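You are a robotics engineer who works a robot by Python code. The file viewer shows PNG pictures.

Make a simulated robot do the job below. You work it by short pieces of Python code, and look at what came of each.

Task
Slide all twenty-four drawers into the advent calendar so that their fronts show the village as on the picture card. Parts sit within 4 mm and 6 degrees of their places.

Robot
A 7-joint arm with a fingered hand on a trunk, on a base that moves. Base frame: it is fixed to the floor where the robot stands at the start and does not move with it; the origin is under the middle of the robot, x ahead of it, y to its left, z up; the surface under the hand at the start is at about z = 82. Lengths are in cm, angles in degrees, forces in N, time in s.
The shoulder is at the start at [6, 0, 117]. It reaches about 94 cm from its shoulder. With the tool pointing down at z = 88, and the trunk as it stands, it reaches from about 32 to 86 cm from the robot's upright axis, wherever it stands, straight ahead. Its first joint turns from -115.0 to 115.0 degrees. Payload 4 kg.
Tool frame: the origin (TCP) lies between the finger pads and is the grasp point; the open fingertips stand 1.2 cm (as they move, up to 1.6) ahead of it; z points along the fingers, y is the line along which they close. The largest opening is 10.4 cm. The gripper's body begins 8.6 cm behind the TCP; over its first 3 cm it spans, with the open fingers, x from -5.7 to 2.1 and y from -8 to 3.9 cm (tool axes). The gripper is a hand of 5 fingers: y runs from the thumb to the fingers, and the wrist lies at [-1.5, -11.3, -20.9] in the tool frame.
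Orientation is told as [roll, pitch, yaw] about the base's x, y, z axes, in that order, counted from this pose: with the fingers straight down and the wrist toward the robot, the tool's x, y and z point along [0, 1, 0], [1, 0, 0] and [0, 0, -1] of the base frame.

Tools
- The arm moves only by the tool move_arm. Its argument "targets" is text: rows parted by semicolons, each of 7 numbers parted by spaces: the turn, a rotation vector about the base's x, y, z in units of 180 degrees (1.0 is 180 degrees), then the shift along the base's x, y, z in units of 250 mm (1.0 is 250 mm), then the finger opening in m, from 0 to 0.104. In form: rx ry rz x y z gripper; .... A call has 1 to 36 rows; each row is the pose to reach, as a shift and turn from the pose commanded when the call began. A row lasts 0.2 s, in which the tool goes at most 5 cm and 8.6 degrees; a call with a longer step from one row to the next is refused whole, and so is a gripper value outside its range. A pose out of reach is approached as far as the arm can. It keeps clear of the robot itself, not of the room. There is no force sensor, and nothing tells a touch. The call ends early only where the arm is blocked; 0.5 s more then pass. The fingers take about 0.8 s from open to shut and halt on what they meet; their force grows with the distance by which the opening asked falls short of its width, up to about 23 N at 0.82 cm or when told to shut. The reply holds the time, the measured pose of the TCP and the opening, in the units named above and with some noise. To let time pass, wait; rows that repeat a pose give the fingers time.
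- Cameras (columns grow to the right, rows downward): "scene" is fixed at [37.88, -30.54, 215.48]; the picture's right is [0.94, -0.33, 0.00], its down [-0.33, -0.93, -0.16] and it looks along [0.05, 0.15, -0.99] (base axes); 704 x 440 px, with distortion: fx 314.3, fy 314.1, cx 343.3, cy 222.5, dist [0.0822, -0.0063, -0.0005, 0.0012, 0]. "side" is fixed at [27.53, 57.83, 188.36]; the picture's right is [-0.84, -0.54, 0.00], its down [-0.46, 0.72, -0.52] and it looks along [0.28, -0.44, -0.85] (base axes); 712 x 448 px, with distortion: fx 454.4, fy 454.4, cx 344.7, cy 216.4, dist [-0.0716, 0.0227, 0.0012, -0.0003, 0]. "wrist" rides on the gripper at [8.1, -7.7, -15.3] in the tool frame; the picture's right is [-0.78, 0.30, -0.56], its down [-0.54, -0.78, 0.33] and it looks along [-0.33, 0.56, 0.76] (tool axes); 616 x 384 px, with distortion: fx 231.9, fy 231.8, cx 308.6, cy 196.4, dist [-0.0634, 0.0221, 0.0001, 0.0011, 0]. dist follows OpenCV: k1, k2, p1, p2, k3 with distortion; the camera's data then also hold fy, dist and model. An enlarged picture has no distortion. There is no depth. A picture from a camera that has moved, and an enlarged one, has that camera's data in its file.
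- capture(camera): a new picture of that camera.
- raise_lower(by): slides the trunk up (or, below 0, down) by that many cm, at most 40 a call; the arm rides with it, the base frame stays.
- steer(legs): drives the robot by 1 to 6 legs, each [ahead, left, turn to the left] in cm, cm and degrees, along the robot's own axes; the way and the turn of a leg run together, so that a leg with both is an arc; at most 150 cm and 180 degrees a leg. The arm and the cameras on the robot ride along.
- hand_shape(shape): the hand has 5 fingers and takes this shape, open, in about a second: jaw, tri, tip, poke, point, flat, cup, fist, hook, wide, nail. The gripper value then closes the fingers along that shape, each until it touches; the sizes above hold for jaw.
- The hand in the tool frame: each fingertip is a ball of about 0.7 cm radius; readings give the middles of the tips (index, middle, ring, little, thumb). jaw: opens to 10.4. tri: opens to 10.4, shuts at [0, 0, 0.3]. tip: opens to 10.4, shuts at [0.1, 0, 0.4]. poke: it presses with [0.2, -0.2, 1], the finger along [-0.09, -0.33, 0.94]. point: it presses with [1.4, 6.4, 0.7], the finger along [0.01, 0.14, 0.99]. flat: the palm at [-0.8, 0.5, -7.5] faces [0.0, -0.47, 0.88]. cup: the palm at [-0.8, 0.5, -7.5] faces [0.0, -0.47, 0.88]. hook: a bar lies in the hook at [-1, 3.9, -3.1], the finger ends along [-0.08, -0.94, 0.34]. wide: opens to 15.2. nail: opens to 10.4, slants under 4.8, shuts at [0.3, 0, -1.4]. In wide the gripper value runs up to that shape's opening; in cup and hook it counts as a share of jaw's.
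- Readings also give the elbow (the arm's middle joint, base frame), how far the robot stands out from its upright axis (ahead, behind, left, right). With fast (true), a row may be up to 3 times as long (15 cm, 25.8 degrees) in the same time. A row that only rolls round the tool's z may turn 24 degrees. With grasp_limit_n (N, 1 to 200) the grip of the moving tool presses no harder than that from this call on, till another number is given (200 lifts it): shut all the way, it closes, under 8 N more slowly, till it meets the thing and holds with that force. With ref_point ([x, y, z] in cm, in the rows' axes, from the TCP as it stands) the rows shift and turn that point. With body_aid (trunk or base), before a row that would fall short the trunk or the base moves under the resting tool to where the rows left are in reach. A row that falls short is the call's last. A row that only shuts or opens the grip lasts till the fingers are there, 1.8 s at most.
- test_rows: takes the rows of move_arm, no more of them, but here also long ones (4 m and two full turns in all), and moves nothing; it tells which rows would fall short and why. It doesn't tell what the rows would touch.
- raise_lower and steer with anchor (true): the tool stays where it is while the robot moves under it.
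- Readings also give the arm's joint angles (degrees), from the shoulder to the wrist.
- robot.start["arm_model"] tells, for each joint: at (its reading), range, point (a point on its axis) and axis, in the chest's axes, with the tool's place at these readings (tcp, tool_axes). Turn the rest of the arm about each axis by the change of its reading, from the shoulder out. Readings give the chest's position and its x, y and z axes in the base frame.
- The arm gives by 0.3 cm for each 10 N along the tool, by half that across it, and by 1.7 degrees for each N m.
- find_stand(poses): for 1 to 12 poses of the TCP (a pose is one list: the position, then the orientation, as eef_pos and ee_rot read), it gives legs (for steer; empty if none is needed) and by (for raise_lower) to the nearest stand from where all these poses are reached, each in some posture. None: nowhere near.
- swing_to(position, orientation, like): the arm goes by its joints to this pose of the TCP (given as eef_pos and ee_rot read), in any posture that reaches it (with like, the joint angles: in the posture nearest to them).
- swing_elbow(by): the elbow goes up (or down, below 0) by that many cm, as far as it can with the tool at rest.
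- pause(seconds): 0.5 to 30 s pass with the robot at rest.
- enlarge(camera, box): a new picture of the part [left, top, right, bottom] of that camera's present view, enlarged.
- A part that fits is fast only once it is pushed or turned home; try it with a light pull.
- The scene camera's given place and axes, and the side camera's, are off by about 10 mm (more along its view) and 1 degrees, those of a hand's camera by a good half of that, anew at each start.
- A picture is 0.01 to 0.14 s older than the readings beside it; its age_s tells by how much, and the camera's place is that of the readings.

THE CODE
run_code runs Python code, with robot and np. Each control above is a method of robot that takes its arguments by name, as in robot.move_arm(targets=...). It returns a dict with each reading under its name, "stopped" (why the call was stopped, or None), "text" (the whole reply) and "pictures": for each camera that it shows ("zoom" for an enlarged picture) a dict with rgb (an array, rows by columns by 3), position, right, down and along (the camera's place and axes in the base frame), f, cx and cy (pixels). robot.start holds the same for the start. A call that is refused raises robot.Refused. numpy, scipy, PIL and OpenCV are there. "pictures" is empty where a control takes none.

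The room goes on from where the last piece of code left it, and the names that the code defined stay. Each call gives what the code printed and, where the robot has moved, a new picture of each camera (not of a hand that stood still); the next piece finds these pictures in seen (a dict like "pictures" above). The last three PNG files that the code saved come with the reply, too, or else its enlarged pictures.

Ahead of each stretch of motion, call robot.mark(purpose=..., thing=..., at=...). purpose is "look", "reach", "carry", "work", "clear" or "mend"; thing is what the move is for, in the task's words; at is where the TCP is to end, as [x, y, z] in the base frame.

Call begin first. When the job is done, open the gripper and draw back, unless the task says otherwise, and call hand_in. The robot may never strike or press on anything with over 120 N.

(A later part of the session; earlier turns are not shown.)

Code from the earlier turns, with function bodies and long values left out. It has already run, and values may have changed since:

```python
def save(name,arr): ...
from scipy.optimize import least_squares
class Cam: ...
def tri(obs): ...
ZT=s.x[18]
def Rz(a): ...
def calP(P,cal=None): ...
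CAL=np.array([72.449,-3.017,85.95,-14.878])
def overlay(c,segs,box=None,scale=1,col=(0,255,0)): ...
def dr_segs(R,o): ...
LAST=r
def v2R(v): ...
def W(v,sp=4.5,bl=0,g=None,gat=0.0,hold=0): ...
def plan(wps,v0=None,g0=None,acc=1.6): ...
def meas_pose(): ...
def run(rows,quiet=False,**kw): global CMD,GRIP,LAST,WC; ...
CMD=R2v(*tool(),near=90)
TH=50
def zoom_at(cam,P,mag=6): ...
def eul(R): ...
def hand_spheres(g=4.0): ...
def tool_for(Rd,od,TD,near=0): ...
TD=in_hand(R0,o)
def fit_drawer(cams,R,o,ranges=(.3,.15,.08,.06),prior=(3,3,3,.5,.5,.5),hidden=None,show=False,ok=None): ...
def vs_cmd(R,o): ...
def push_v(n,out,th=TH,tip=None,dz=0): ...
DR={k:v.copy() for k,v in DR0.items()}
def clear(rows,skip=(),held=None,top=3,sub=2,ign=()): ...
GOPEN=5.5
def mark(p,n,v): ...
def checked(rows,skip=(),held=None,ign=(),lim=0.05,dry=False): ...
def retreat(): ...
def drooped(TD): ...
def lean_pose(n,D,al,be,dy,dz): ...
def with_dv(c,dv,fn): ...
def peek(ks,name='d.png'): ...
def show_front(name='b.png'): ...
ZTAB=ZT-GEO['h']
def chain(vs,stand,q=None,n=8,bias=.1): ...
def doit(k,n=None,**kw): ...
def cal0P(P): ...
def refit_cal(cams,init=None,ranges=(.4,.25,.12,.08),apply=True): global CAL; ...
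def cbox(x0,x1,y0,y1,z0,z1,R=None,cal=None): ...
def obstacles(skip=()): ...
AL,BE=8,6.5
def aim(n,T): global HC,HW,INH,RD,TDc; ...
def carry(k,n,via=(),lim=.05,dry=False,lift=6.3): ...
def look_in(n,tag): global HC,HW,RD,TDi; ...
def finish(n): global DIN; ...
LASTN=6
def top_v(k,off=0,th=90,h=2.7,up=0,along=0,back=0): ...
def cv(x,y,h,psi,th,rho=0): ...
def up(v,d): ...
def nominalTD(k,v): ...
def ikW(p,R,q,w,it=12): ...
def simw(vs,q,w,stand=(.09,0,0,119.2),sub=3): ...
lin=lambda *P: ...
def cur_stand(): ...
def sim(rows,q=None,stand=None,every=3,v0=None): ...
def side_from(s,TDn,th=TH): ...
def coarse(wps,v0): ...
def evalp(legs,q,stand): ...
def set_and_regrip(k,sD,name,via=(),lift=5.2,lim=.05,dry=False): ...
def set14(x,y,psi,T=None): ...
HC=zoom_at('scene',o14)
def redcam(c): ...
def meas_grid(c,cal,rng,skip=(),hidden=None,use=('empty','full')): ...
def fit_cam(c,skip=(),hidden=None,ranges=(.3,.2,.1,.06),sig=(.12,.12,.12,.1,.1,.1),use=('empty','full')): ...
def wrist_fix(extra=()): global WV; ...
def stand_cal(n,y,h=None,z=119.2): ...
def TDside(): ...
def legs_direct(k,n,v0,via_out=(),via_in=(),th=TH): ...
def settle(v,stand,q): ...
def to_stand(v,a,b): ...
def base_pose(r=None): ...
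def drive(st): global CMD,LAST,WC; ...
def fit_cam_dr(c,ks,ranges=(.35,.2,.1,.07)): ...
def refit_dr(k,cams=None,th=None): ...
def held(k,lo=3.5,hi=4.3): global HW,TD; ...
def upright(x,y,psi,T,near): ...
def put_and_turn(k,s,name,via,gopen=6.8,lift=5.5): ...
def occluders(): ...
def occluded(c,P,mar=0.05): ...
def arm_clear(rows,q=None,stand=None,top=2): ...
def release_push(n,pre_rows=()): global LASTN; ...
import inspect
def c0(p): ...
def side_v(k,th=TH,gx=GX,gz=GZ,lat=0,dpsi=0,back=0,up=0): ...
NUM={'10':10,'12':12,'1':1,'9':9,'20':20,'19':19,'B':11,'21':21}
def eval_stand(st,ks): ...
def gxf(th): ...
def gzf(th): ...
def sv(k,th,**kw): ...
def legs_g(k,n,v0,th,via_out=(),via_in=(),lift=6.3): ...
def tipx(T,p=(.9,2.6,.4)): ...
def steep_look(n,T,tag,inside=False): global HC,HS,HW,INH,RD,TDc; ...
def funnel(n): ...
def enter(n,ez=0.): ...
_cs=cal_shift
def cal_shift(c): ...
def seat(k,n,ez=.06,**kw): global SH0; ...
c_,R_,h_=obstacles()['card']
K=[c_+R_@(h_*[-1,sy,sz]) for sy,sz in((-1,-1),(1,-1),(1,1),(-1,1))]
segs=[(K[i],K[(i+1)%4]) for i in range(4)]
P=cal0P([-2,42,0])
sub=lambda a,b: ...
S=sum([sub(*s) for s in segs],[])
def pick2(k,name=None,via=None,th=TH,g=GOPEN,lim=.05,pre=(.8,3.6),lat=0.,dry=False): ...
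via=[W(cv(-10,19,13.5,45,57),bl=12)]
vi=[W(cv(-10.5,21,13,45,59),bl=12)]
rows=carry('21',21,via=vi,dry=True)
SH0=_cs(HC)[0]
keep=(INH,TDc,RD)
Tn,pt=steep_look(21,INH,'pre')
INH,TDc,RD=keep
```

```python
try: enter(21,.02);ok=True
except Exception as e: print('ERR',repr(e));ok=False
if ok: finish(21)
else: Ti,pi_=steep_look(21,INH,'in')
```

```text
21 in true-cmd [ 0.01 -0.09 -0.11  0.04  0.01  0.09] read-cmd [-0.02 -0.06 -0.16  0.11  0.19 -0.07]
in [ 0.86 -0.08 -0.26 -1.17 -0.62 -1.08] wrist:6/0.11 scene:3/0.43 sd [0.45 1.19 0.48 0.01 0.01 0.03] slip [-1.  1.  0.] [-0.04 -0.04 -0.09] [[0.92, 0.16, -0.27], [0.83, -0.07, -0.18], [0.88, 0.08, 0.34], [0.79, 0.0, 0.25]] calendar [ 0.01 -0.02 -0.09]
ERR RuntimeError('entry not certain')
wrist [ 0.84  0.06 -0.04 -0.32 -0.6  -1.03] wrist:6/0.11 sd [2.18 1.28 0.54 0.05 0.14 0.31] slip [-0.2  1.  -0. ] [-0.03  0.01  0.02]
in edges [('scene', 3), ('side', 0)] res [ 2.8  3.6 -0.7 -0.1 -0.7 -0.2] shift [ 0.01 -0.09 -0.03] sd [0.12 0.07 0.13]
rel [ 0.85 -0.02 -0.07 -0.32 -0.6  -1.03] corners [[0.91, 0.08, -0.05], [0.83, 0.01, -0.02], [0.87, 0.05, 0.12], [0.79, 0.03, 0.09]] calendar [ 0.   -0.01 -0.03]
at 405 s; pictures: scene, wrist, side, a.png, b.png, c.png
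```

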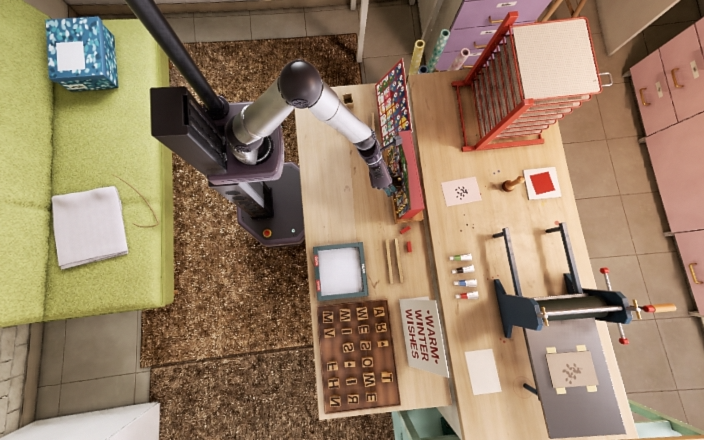

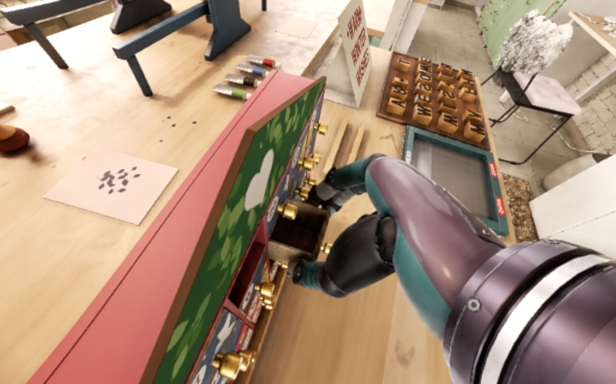

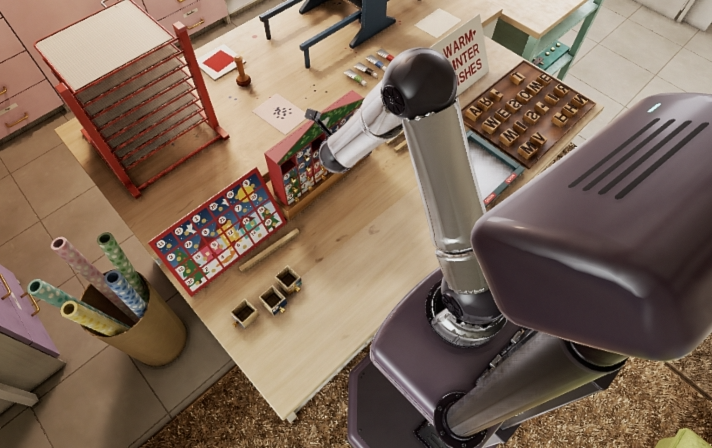

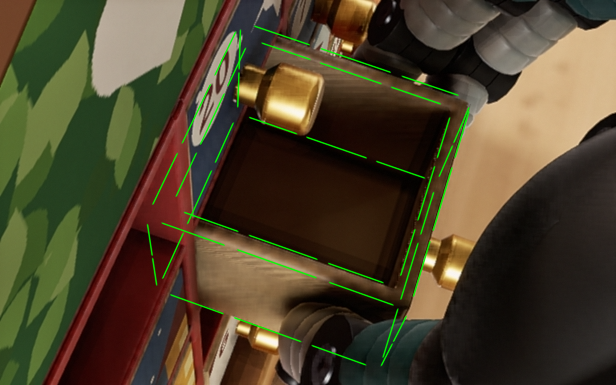

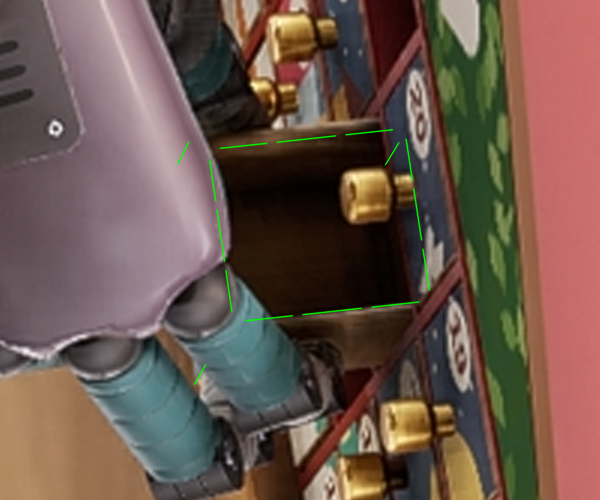

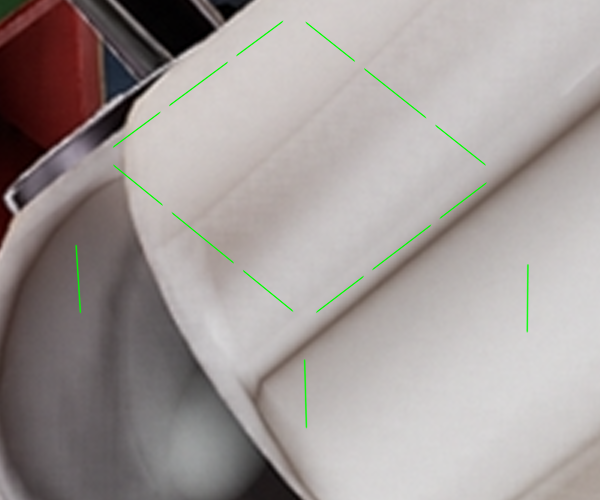

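```python
R,o=RD;TDi=vs_cmd(R,o-.5*(pi_-CMD[:3]));finish(21)
for th in(50,57,63,68):
    q=pick2('B',name=11,th=th,dry=True)
```

```text
DIN 1.73
t 409.3 rows 11 pose [ 70.33  -2.02  96.78 -12.2   50.2    0.2 ] err [-0.05 -0.17 -0.3   0.07  0.2   0.2 ] grip 5.55 q [  7  40   7 120  62 -44  29]
stands out 21 [('wrist', -0.0, 5), ('scene', -0.01, 5), ('side', nan, 0)] calendar [-0.01 -0.05 -0.02]
rows 17 clear [('table', (0.85, 16, 29)), ('1', (4.42, 16, 16)), ('k24', (4.6, 0, 0)), ('k8', (4.79, 0, 0))] | every row is in reach
    end [ -40.   93.   17.   26.  163. -114.   57.] max err 3.0 max step 16.0 margin [ 71.  56. 120.  24.   0.   0. 114.]
[('card', (10.3, 17)), ('gable2', (14.5, 0))]
rows 17 clear [('table', (0.97, 16, 29)), ('1', (4.29, 16, 16)), ('k24', (4.61, 0, 0)), ('k8', (4.8, 0, 0))] | every row is in reach
    end [ -34.   89.   27.   37.  157. -107.   58.] max err 0.0 max step 17.0 margin [ 78.  56. 118.  26.   6.   5. 113.]
[('card', (9.6, 17)), ('gable2', (14.5, 0))]
rows 17 clear [('table', (1.08, 16, 29)), ('1', (4.19, 16, 16)), ('k24', (4.63, 0, 0)), ('k8', (4.83, 0, 0))] | every row is in reach
    end [ -31.   85.   28.   43.  158. -101.   55.] max err 0.0 max step 17.0 margin [ 81.  56. 118.  26.   5.  10. 116.]
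[('card', (9.1, 17)), ('gable2', (14.6, 0))]
rows 18 clear [('table', (1.18, 17, 29)), ('1', (4.13, 17, 16)), ('k24', (4.43, 0, 0)), ('k8', (4.47, 0, 0))] | every row is in reach
    end [-28.  82.  29.  48. 160. -96.  52.] max err 0.0 max step 16.0 margin [ 84.  56. 117.  26.   3.  15. 118.]
[('card', (8.8, 18)), ('gable2', (14.4, 0))]
at 409 s; pictures: scene, wrist, side, c.png
```

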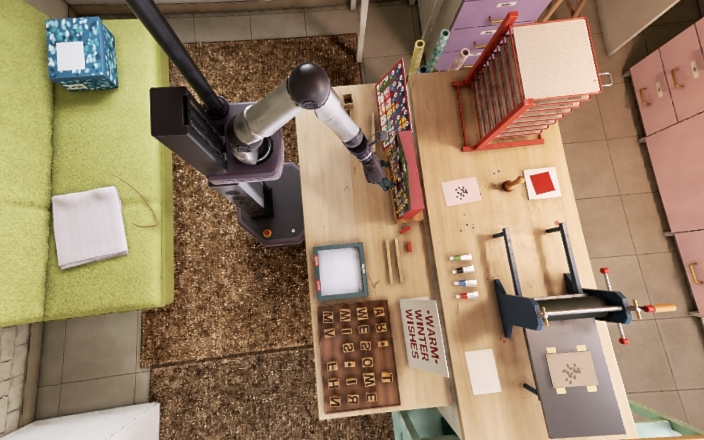

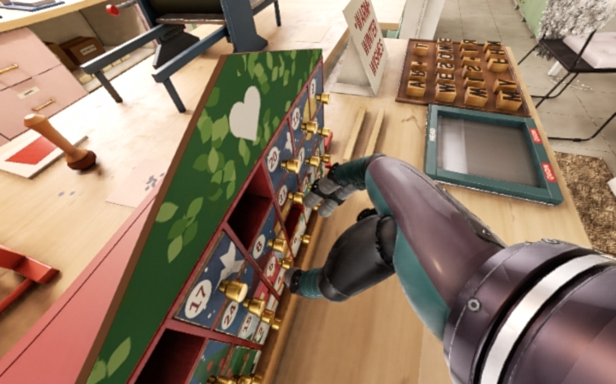

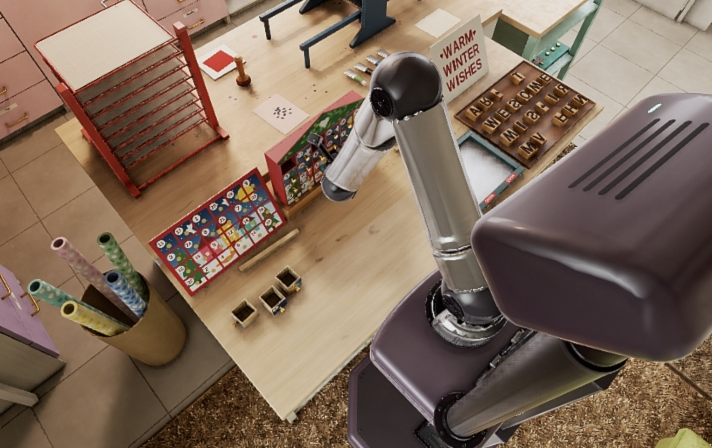

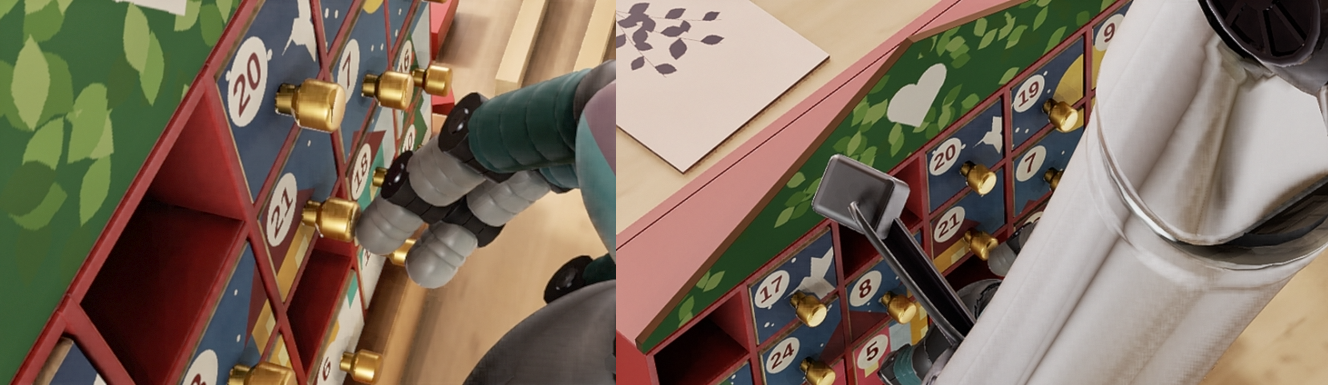

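```python
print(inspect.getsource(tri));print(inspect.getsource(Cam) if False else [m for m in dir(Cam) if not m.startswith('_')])
cs=Cam(robot.capture(camera='scene')['pictures']['scene'],'scene');cd=Cam(robot.capture(camera='side')['pictures']['side'],'side')
def tri2(u1,u2):
    f=lambda P:np.r_[cs.proj(P)-u1,cd.proj(P)-u2];s=least_squares(f,[90,60,80.]);return s.x,s.fun
for nm,a,b in(('yellow',(419,44),(68,303)),('teal',(445,33),(36,285)),('pink',(465,52),(58,243)),('blue',(423,69),(111,275))):
    P,r=tri2(a,b);print(nm,c0(P).round(1),round(P[2]-ZTAB,1),r.round(1))
v=sv('B',60);C,r=hand_spheres(5.5);C=C@v2R(v).T+v[:3]
for i in(len(C)-1,len(C)-10,114,113): print(i,c0(C[i]).round(1),round(C[i,2]-ZTAB,1),r[i])
```

```text
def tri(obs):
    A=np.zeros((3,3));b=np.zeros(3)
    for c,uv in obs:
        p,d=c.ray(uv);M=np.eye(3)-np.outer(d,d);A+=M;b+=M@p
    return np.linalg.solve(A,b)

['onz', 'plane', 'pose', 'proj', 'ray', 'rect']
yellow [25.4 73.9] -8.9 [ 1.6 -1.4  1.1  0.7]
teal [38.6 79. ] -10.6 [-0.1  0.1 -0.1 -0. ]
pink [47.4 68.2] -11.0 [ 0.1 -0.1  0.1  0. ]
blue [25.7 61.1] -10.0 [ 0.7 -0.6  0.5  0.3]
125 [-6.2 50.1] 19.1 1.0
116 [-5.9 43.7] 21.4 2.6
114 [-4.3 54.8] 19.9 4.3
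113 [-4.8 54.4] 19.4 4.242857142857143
at 409 s; pictures: none, as the robot has not moved
```

```python
q0=np.array(LAST['joint angles'],float);st=cur_stand()
for th in(57,62):
  for vv in(None,(-18,20,13,-30,55),(-20,25,14,-40,65),(-14,25,14,-35,70),(-12,18,14,-70,60),(-22,25,12,-60,50),(-15,30,13,-40,50),(-15,30,13,-40,60)):
    vo=[] if vv is None else [W(cv(*vv),bl=12)]
    r=evalp(legs_g('B',11,CMD,th,via_out=vo),q0,st);print(th,vv,np.round(r[:4],1),[e.astype(int).tolist() for e in r[4]])
q=q0;v0=CMD
for k,th in(('1',42),('12',50),('B',58)):
    r=evalp(legs_g(k,NUM[k],v0,th),q,st);q=r[4][2];v0=push_v(NUM[k],0);print(k,np.round(r[:4],1),[e.astype(int).tolist() for e in r[4]])
```

```text
57 None [405.    0.    4.6  15.5] [[-34, 89, 27, 37, 157, -106, 57], [-6, 33, 18, 119, 92, -59, 19], [-7, 36, 18, 116, 89, -57, 17]]
57 (-18, 20, 13, -30, 55) [419.1   0.    4.7  11.6] [[-34, 89, 28, 37, 156, -107, 58], [-5, 34, 19, 119, 92, -59, 19], [-7, 36, 19, 116, 89, -58, 17]]
57 (-20, 25, 14, -40, 65) [421.7   0.    3.6  11.8] [[-35, 88, 24, 37, 159, -106, 57], [-9, 33, 14, 119, 93, -57, 19], [-11, 36, 14, 116, 90, -55, 17]]
57 (-14, 25, 14, -35, 70) [416.8   0.    2.3  14. ] [[-35, 88, 23, 37, 161, -106, 56], [-11, 33, 12, 119, 94, -56, 19], [-12, 35, 12, 116, 91, -54, 17]]
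57 (-12, 18, 14, -70, 60) [409.    0.    3.3  14.1] [[-35, 88, 24, 37, 160, -106, 56], [-9, 33, 13, 119, 93, -57, 19], [-11, 35, 14, 116, 90, -55, 17]]
57 (-22, 25, 12, -60, 50) [415.3   0.    4.9  12.5] [[-34, 89, 29, 37, 156, -107, 58], [-4, 34, 20, 119, 91, -60, 19], [-6, 36, 20, 116, 88, -58, 17]]
57 (-15, 30, 13, -40, 50) [413.6   0.    4.   11.5] [[-34, 89, 29, 37, 155, -107, 58], [-3, 34, 21, 119, 91, -60, 19], [-5, 37, 21, 116, 88, -59, 17]]
57 (-15, 30, 13, -40, 60) [413.8   0.    4.6  12.9] [[-34, 89, 26, 37, 158, -106, 57], [-6, 33, 17, 119, 92, -58, 19], [-8, 36, 17, 116, 89, -57, 17]]
62 None [394.4   0.    4.5  16.1] [[-32, 85, 28, 42, 158, -101, 55], [-3, 33, 20, 116, 98, -59, 10], [-6, 36, 19, 116, 88, -58, 17]]
62 (-18, 20, 13, -30, 55) [408.1   0.    5.5  16. ] [[-31, 86, 29, 42, 157, -102, 56], [-1, 33, 22, 116, 97, -60, 10], [-5, 37, 21, 116, 88, -59, 17]]
62 (-20, 25, 14, -40, 65) [410.4   0.    2.6  16.3] [[-32, 85, 25, 42, 160, -101, 55], [-5, 32, 17, 116, 99, -58, 9], [-9, 36, 16, 116, 89, -56, 17]]
62 (-14, 25, 14, -35, 70) [405.6   0.    1.3  16.5] [[-33, 85, 24, 42, 162, -101, 54], [-7, 32, 15, 116, 99, -57, 9], [-11, 36, 14, 116, 90, -55, 17]]
62 (-12, 18, 14, -70, 60) [397.7   0.    2.4  16.4] [[-32, 85, 25, 42, 161, -101, 54], [-6, 32, 17, 116, 99, -57, 9], [-9, 36, 16, 116, 89, -56, 17]]
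62 (-22, 25, 12, -60, 50) [404.2   0.    6.6  15.9] [[-31, 86, 30, 42, 156, -102, 56], [0, 34, 24, 116, 96, -61, 10], [-4, 37, 23, 116, 87, -60, 17]]
62 (-15, 30, 13, -40, 50) [403.2   0.    6.9  15.9] [[-31, 86, 30, 42, 156, -102, 56], [1, 34, 24, 116, 96, -61, 10], [-3, 37, 23, 116, 87, -60, 17]]
62 (-15, 30, 13, -40, 60) [402.9   0.    4.5  16.1] [[-32, 85, 28, 42, 158, -101, 55], [-3, 33, 20, 116, 98, -59, 10], [-6, 36, 19, 116, 88, -58, 17]]
1 [278.    0.   17.7   8.3] [[-38, 72, 26, 107, 91, -82, 58], [1, 36, 8, 128, 60, -58, 50], [0, 33, 8, 121, 77, -45, 19]]
12 [235.1   0.   20.5   8. ] [[-33, 66, 20, 115, 88, -70, 52], [1, 49, -2, 121, 51, -50, 54], [-2, 48, -3, 118, 57, -42, 41]]
B [402.4   0.    1.1  18.3] [[-35, 87, 22, 38, 162, -105, 55], [-11, 32, 11, 118, 95, -55, 17], [-13, 35, 11, 116, 91, -54, 17]]
at 409 s; pictures: none, as the robot has not moved
```

```python
pick2('B',name=11,th=58)
rows=carry('B',11,dry=True);sim(rows,every=0);print(arm_clear(rows))
```

```text
rows 17 clear [('table', (0.98, 16, 29)), ('1', (4.27, 16, 16)), ('k24', (4.61, 0, 0)), ('k8', (4.8, 0, 0))] | every row is in reach
    end [ -34.   88.   28.   38.  157. -106.   57.] max err 0.0 max step 17.0 margin [ 78.  56. 118.  26.   6.   6. 113.]
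[('card', (9.5, 17)), ('gable2', (14.5, 0))]
t 413.5 rows 15 pose [ 68.3   41.55  87.93 -99.1   58.    -0.1 ] err [-0.11 -0.26 -0.1   0.23  0.   -0.1 ] grip 5.55 q [ -30   84   35   43  152 -107   61]
pre [0.  0.  0.1] [-0.12  0.04 -0.12] wrist:13/0.08 sd [0.25 0.24 0.2  0.01 0.01 0.03]
t 416.0 rows 4 pose [ 68.3   41.37  84.36 -99.1   58.    -0.1 ] err [-0.12 -0.05 -0.12  0.18  0.   -0.1 ] grip 3.97 q [ -30   90   39   39  146 -106   61]
held [-0.3 -0.3  0.1] [-0.06 -0.01  0.  ] TD [ 1.81 -0.09 -0.52] wrist:12/0.11 sd [0.4  0.21 0.23 0.02 0.01 0.04] [[0.75, 2.64, 0.46], [-0.86, 2.53, 0.46]] [0.02, -2.86, 0.27]
index 2.11 middle 0.58
rows 16 clear [('cal', (0.61, 15, 'held')), ('gable', (1.2, 15, 'held')), ('k17', (2.16, 15, 'held')), ('table', (2.27, 0, 28))] | every row is in reach
    end [  9.  38.  34. 118.  87. -67.  18.] max err 0.0 max step 8.0 margin [ 82.  54. 107.  30.  16.   5. 110.]
[('card', (10.2, 0)), ('table', (17.2, 0))]
at 416 s; pictures: scene, wrist, side, a.png, b.png
```

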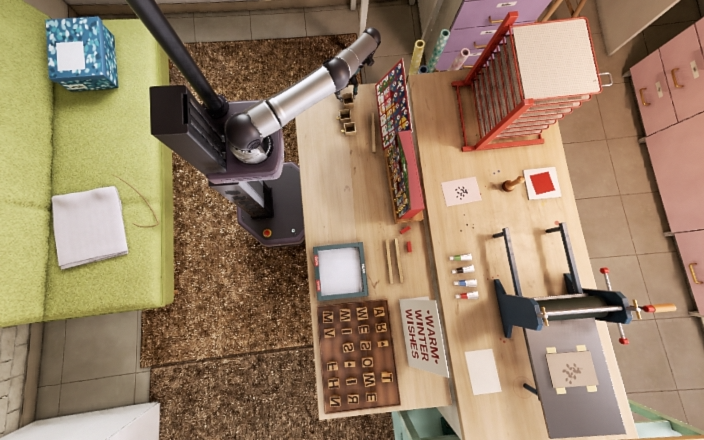

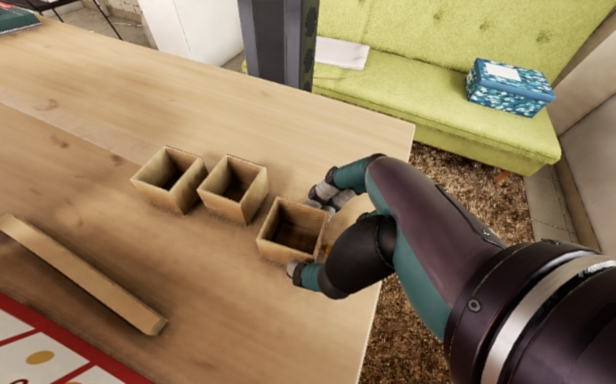

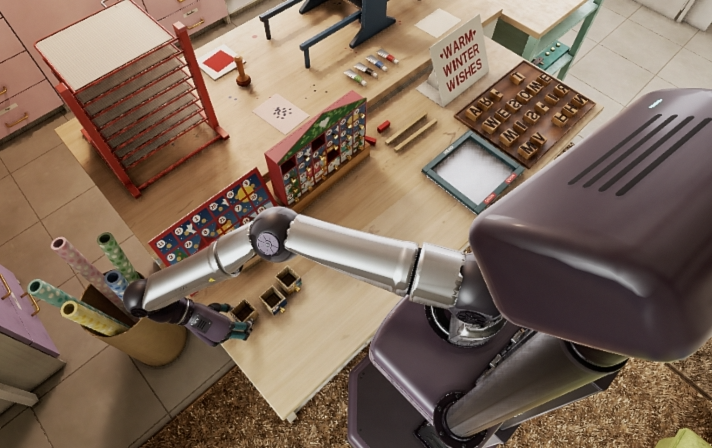

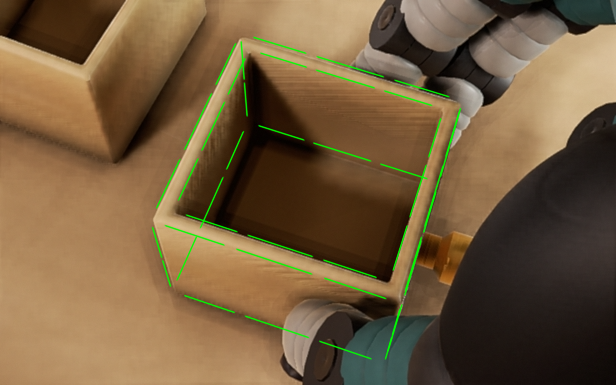

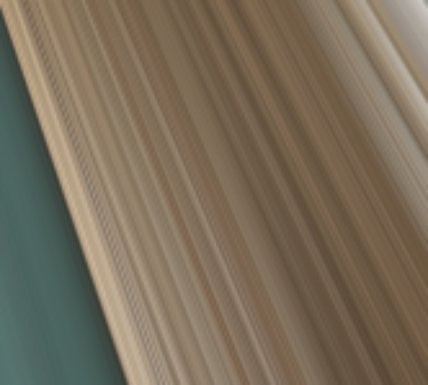

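```python
carry('B',11);SH0=_cs(HC)[0];print('calendar before',SH0.round(2))
try: enter(11,.06);ok=True
except Exception as e: print('ERR',repr(e));ok=False
if ok: finish(11)
else: Ti,pi_=steep_look(11,INH,'in')
```

```text
rows 16 clear [('cal', (0.61, 15, 'held')), ('gable', (1.2, 15, 'held')), ('k17', (2.16, 15, 'held')), ('table', (2.27, 0, 28))] | every row is in reach
t 420.4 rows 16 pose [ 70.58   9.78 102.08 -18.8   50.     0.4 ] err [-0.25 -0.01 -0.3  -0.13 -0.08  0.2 ] grip 3.88 q [  9  38  35 119  86 -67  19]
cam [ 0.1   0.02 -0.04 -0.06 -0.05 -0.03] n 19 med 0.62 sd [0.14 0.1  0.09 0.05 0.07 0.06]
11 pre true-cmd [-0.17 -0.05 -0.31 -0.15  0.06  0.1 ] read-cmd [-0.24 -0.06 -0.3  -0.13 -0.08  0.2 ]
wrist [-1.2  -0.15 -0.19  0.85 -6.77 -6.64] wrist:15/0.16 sd [0.23 0.32 0.18 0.01 0.01 0.03] slip [0.8 1.2 0. ] [ 0.1 -0.   0. ]
both  [-1.2  -0.16 -0.21  0.84 -6.86 -6.6 ] wrist:15/0.18 scene:13/0.47 sd [0.21 0.27 0.17 0.01 0.01 0.01] lead corner [-0.72  0.21 -0.13]
calendar before [0.02 0.02 0.03]
11 in true-cmd [-0.08 -0.08 -0.2   0.04  0.06  0.14] read-cmd [-0.05 -0.14 -0.09  0.01  0.06  0.22]
in [ 0.87  0.07 -0.08  0.49 -0.77 -1.14] wrist:7/0.12 scene:5/1.33 sd [0.45 1.   0.33 0.01 0.01 0.02] slip [ 0.4  0.7 -0.3] [0.02 0.02 0.08] [[0.94, -0.05, -0.02], [0.85, 0.13, -0.06], [0.89, -0.02, 0.09], [0.8, 0.1, 0.13]] calendar [0.03 0.06 0.16]
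ERR RuntimeError('entry not certain')
wrist [ 0.88  0.12  0.02  0.13 -0.81 -1.22] wrist:7/0.03 sd [2.04 1.22 0.37 0.01 0.15 0.32] slip [ 0.   0.7 -0.4] [ 0.02 -0.01  0.02]
in edges [('scene', 6), ('side', 0)] res [ 0.1 -0.1 -0.8  1.4 -0.   0.2  0.  -0.8 -0.2] shift [ 0.02 -0.1  -0.02] sd [0.04 0.05 0.12]
rel [ 0.9   0.02 -0.    0.13 -0.81 -1.22] corners [[0.98, 0.02, 0.04], [0.88, 0.07, 0.03], [0.92, 0.02, 0.03], [0.83, 0.06, 0.04]] calendar [0.01 0.04 0.04]
at 423 s; pictures: scene, wrist, side, a.png, b.png, c.png
```

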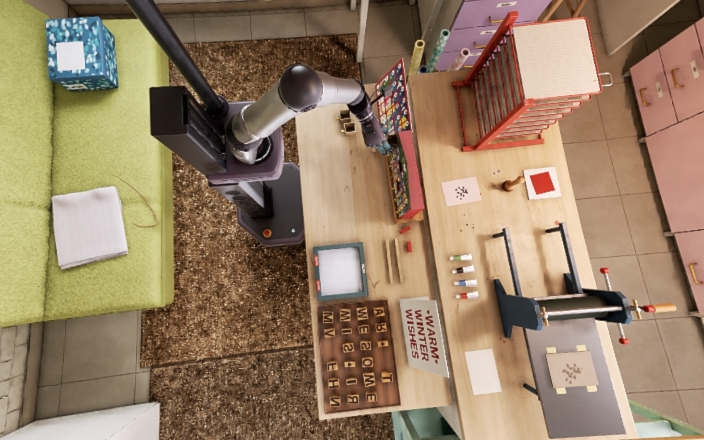

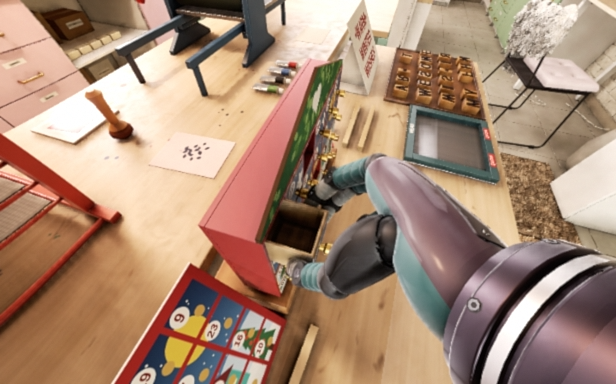

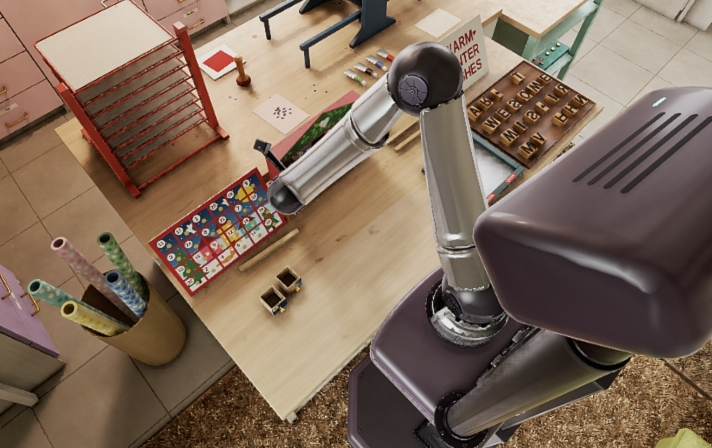

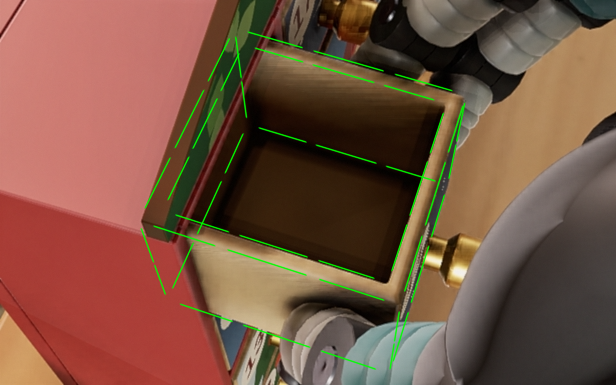

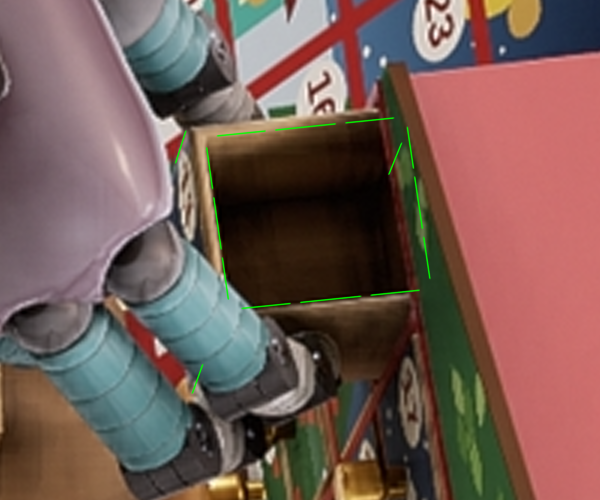

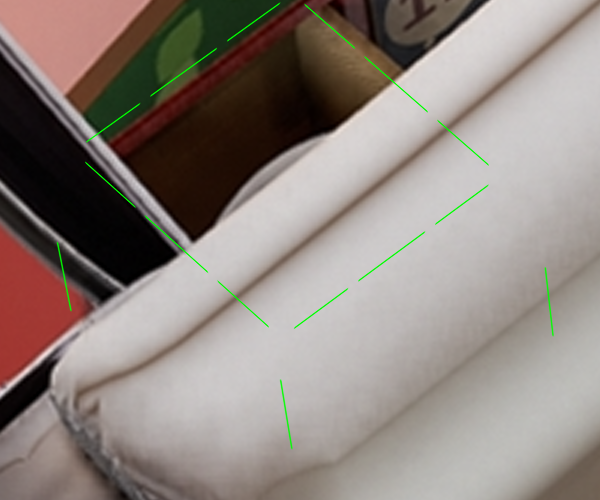

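```python
R,o=RD;TDi=vs_cmd(R,o-.5*(pi_-CMD[:3]));finish(11)
```

```text
DIN 1.79
t 426.9 rows 10 pose [ 73.53  12.51 101.31 -12.1   50.4    0.1 ] err [ 0.01 -0.05 -0.14  0.17  0.4   0.1 ] grip 5.57 q [  7  41  35 116  82 -66  16]
stands out 11 [('wrist', 0.06, 5), ('scene', 0.08, 5), ('side', 0.14, 1)] calendar [-0.01 -0.01 -0.31]
at 427 s; pictures: scene, wrist, side, c.png
```

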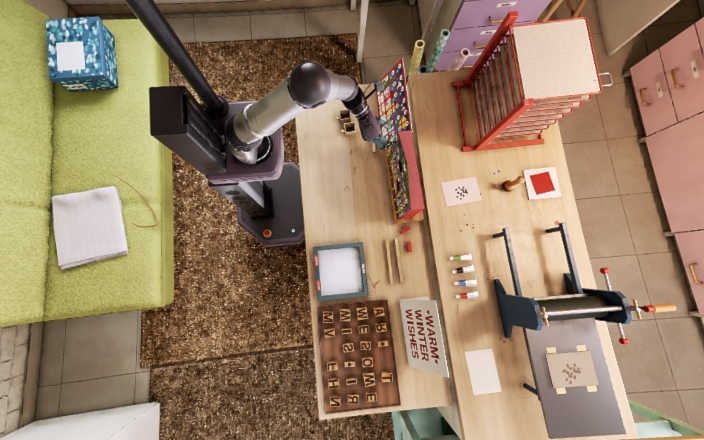

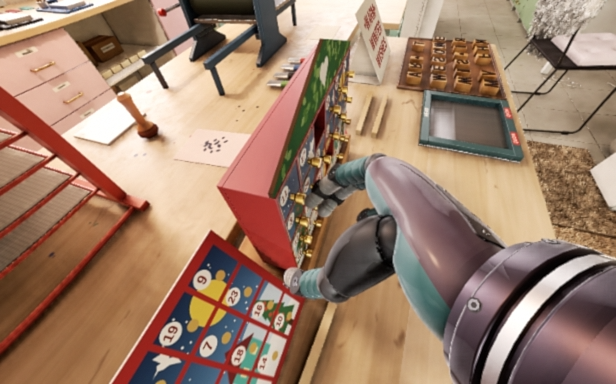

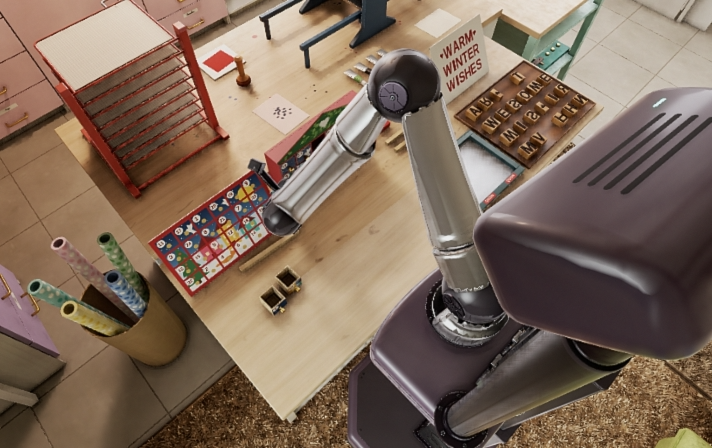

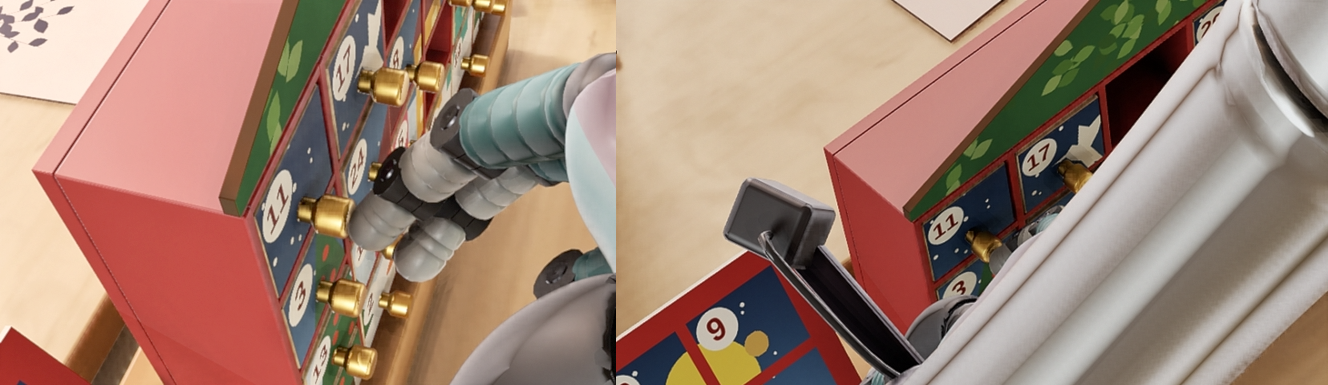

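```python
G1=lambda b,u,lat=.16:sv('1',42,back=b,up=u,lat=lat)
r1=plan(retreat()+[W(G1(4.2,6.5),bl=3.5,g=5.1),W(G1(2.7,.7),sp=2.6)]);checked(r1[1:],[],ign=['k11']);sim(r1,every=0)
r2=plan([W(G1(1.5,.1),sp=1.2,bl=.5),W(G1(0,0),sp=.9)],r1[-1][0],5.1);print(clear(r2+r2[-1:],['1'],top=3))
mark('reach',1,G1(0,0));run(r1)
for k in('12','1'):
    R0,o0=Rz(DR[k][2]),np.r_[DR[k][:2],ZT];c=zoom_at('wrist',o0-[0,0,1.5],4)
    R,o,info=fit_drawer([(c,None)],R0,o0,ranges=(.4,.2,.1,.06),prior=(.3,.3,3,.5,.5,.15),hidden=occluded);print(k,eul(R0.T@R).round(1),((o-o0)@R0).round(2),info)
    DR[k]=np.r_[o[:2],DR[k][2]+eul(R0.T@R)[2]]
save('a.png',overlay(c,dr_segs(R,o)));print(LAST['fingertips'])
refit_cal([zoom_at('scene',calP([0,7,12])),zoom_at('scene',calP([0,-7,12])),zoom_at('side',calP([0,-6,12])),zoom_at('side',calP([0,6,12]))],ranges=(.2,.12,.08),apply=False);print(CAL)
```

```text
rows 10 clear [('1', (0.68, 9, 16)), ('table', (1.49, 9, 29)), ('12', (1.77, 9, 16)), ('1kn', (2.05, 9, 29))] | every row is in reach
    end [-34.  76.  35. 109.  87. -91.  62.] max err 0.0 max step 8.0 margin [ 78.  57. 108.  26.  73.  22. 110.]
[('12', (-0.4, 3, 17)), ('12kn', (0.46, 3, 31)), ('table', (0.79, 3, 29))]
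t 429.6 rows 11 pose [ 60.25  34.45  84.8  -12.6   41.9    0.1 ] err [-0.   -0.1  -0.26 -0.33 -0.1   0.1 ] grip 5.04 q [-34  76  34 109  87 -91  63]
12 [-0.   0.1 -0.1] [ 0.06  0.04 -0.09] wrist:18/0.34 sd [0.18 0.16 0.25 0.01 0.03 0.03]
1 [-0.   0.1 -0. ] [ 0.08  0.02 -0.1 ] wrist:19/0.19 sd [0.13 0.15 0.18 0.01 0.01 0.03]
[[0.81, 3.2, 0.38], [-0.86, 3.34, 0.39], [-2.55, -0.65, -5.65], [-3.74, -0.82, -6.29], [-0.03, -3.28, 0.37]]
calendar [ 72.85   -3.471  86.929 -12.288] vs start [ 0.74 -0.03] 1.89 32 0.23
[ 72.849  -3.463  86.929 -12.275]
at 430 s; pictures: scene, wrist, side, a.png
```

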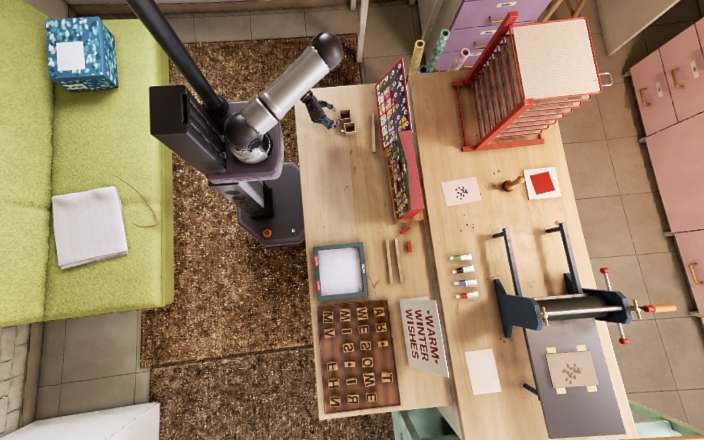

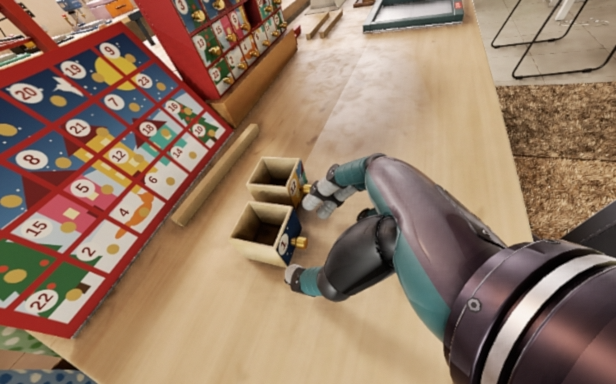

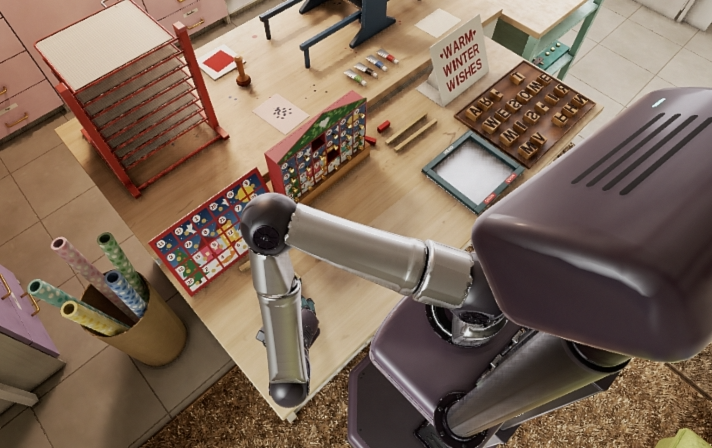

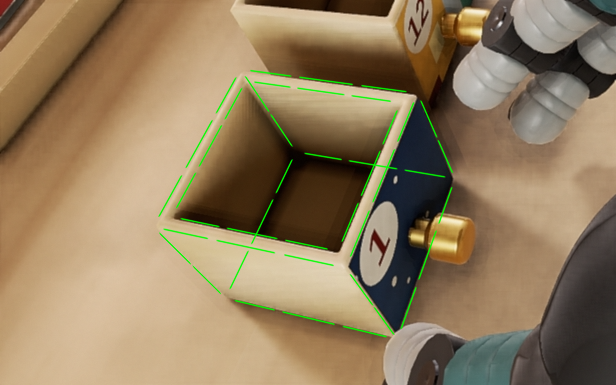

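```python
e=(meas_pose()-CMD)[:3];ga,gv=G1(1.5,.1,.12),G1(.04,0,.12);ga[:3]-=.5*e;gv[:3]-=.5*e
run(plan([W(ga,sp=1.2,bl=.5),W(gv,sp=.9)])+[(gv,0.)],grasp_limit_n=10);held('1');show_front();print('index %.2f middle %.2f'%(tipx(TD),tipx(TD,(-.9,2.6,.4))))
R0,o0=Rz(DR['12'][2]),np.r_[DR['12'][:2],ZT];c=zoom_at('wrist',o0-[0,0,1.5],4)
R,o,info=fit_drawer([(c,None),(zoom_at('scene',o0),None)],R0,o0,ranges=(.5,.3,.15,.08),prior=(3,3,8,.5,.5,.15),hidden=occluded);print('12',eul(R0.T@R).round(1),((o-o0)@R0).round(2),info);save('c.png',overlay(c,dr_segs(R,o)))
DR['12']=np.r_[o[:2],DR['12'][2]+eul(R0.T@R)[2]]
rows=carry('1',1,dry=True);sim(rows,every=0)
```

```text
t 431.7 rows 5 pose [ 62.83  34.01  84.24 -12.5   41.9    0.1 ] err [-0.1   0.01 -0.25 -0.21 -0.1   0.1 ] grip 3.95 q [-32  76  32 106  85 -89  59]
held [ 0.   0.3 -0.1] [-0.04  0.06 -0.01] TD [ 2.24 -0.06  0.28] wrist:18/0.27 sd [0.16 0.17 0.17 0.01 0.01 0.02] [[0.83, 2.63, 0.4], [-0.86, 2.73, 0.43]] [0.02, -2.75, 0.31]
index 1.60 middle 0.41
12 [-0.1 -0.  -0. ] [ 0.08 -0.14 -0.02] wrist:15/0.40 scene:17/0.70 sd [0.21 0.21 0.24 0.01 0.01 0.01]
rows 14 clear [('12', (0.5, 0, 17)), ('cal', (0.61, 13, 'held')), ('gable', (1.2, 13, 'held')), ('12kn', (1.69, 0, 30))] | every row is in reach
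    end [ 10.  40.  17. 128.  57. -64.  49.] max err 0.0 max step 5.0 margin [ 80.  56. 111.  18.  75.  24. 114.]
at 432 s; pictures: scene, wrist, side, a.png, b.png, c.png
```

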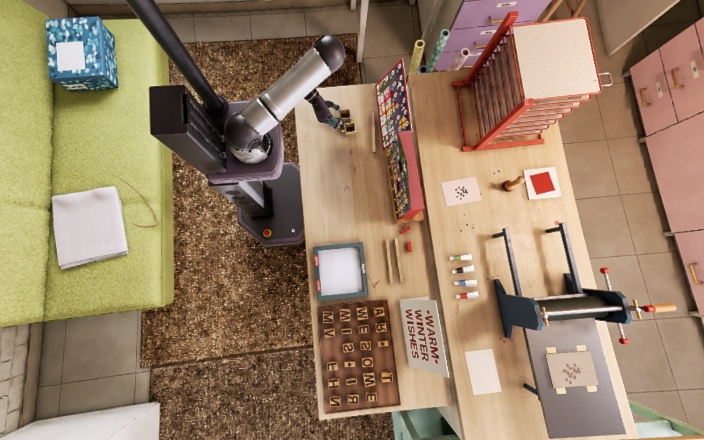

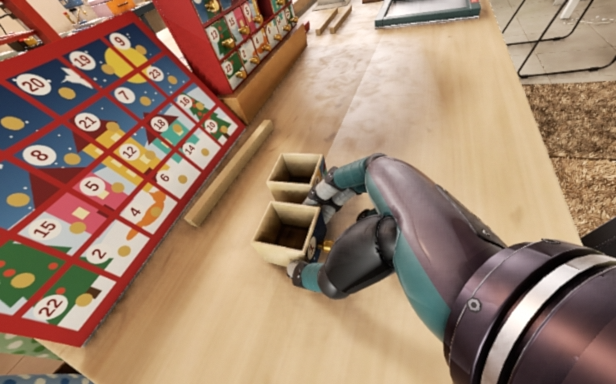

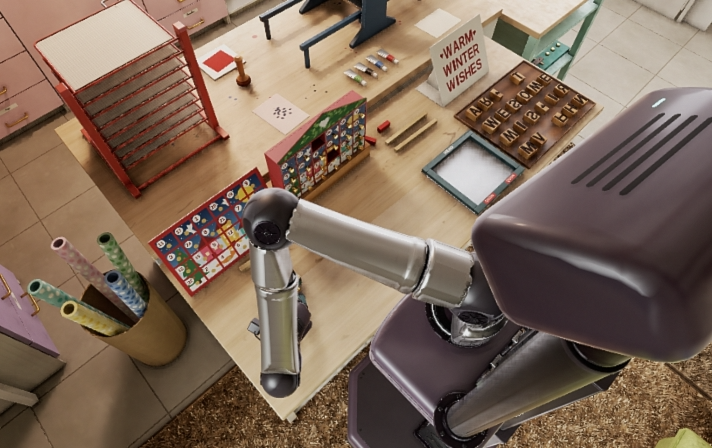

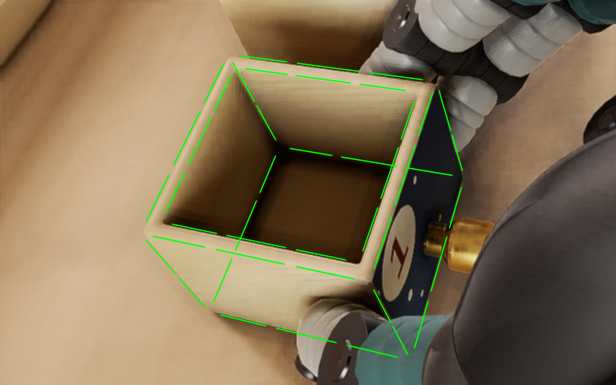

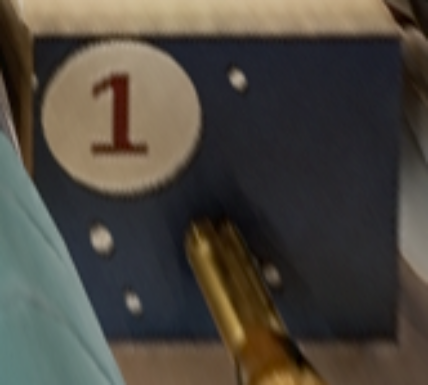

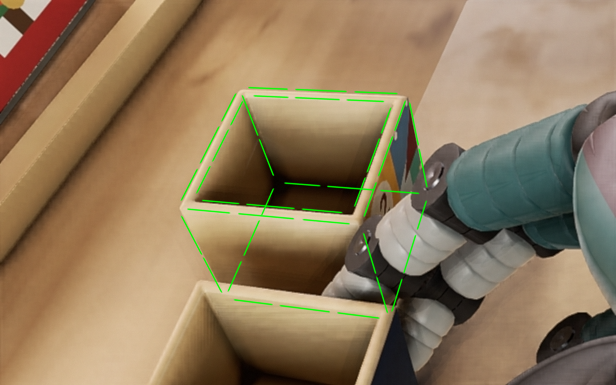

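```python
T=drooped(TD);ins=[(tool_for(*lean_pose(1,*x),T),3.9) for x in((-.6,AL,BE,.25,.3),(.34,AL,BE,-.16,-.24),(.95,1.5,1,-.06,-.12),(2.2,1,0,0,0))];ins+=[(ins[-1][0],5.5)]*2;print(clear(ins,top=4))
carry('1',1);SH0=_cs(HC)[0];print('calendar before',SH0.round(2))
try: enter(1,.06);ok=True
except Exception as e: print('ERR',repr(e));ok=False
if ok: finish(1)
else: Ti,pi_=steep_look(1,INH,'in')
```

```text
[('k17', (0.21, 3, 0)), ('cal', (0.33, 5, 16)), ('k20', (0.45, 5, 30)), ('gable', (1.18, 3, 17))]
rows 14 clear [('12', (0.5, 0, 17)), ('cal', (0.61, 13, 'held')), ('gable', (1.2, 13, 'held')), ('12kn', (1.69, 0, 30))] | every row is in reach
t 435.1 rows 14 pose [ 68.1    0.17 101.92 -18.7   33.2    0.2 ] err [-0.26 -0.17 -0.3   0.11 -0.03  0.09] grip 3.9 q [ 12  40  18 129  56 -65  50]
cam [ 0.04 -0.01 -0.01  0.07 -0.05 -0.04] n 16 med 0.76 sd [0.1  0.1  0.09 0.05 0.05 0.04]
1 pre true-cmd [-0.33 -0.14 -0.25  0.18  0.03  0.01] read-cmd [-0.22 -0.22 -0.3   0.11 -0.03  0.09]
wrist [-1.42 -0.17 -0.12  0.2  -7.   -6.11] wrist:18/0.19 sd [0.16 0.15 0.16 0.01 0.01 0.02] slip [0.2 1.  0.2] [0.03 0.04 0.01]
both  [-1.36 -0.21 -0.18  0.15 -7.34 -5.98] wrist:17/0.52 scene:13/0.54 sd [0.19 0.22 0.17 0.01 0.01 0.01] lead corner [-0.89  0.28 -0.12]
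calendar before [0.03 0.07 0.06]
1 in true-cmd [-0.14 -0.1  -0.19  0.09  0.16  0.08] read-cmd [ 0.01 -0.22 -0.22  0.23  0.13  0.2 ]
in [ 0.9  -0.01 -0.02 -0.4  -3.79 -1.19] wrist:9/0.33 scene:11/1.47 sd [0.3  0.2  0.29 0.01 0.01 0.02] slip [-0.5 -2.4 -0.1] [-0.06 -0.05  0.03] [[1.08, 0.07, -0.0], [0.98, 0.02, 0.03], [0.82, 0.03, 0.08], [0.73, 0.05, 0.05]] calendar [ 0.   -0.01 -0.02]
DIN 2.2
t 441.7 rows 10 pose [ 71.31   2.9  101.2  -12.4   50.1   -0.  ] err [-0.13 -0.09 -0.23 -0.13  0.1  -0.  ] grip 5.49 q [  9  35  18 120  74 -50  19]
stands out 1 [('wrist', 0.08, 5), ('scene', -0.07, 5), ('side', 0.09, 5)] calendar [ 0.03  0.07 -0.04]
at 442 s; pictures: scene, wrist, side, a.png, b.png, c.png
```

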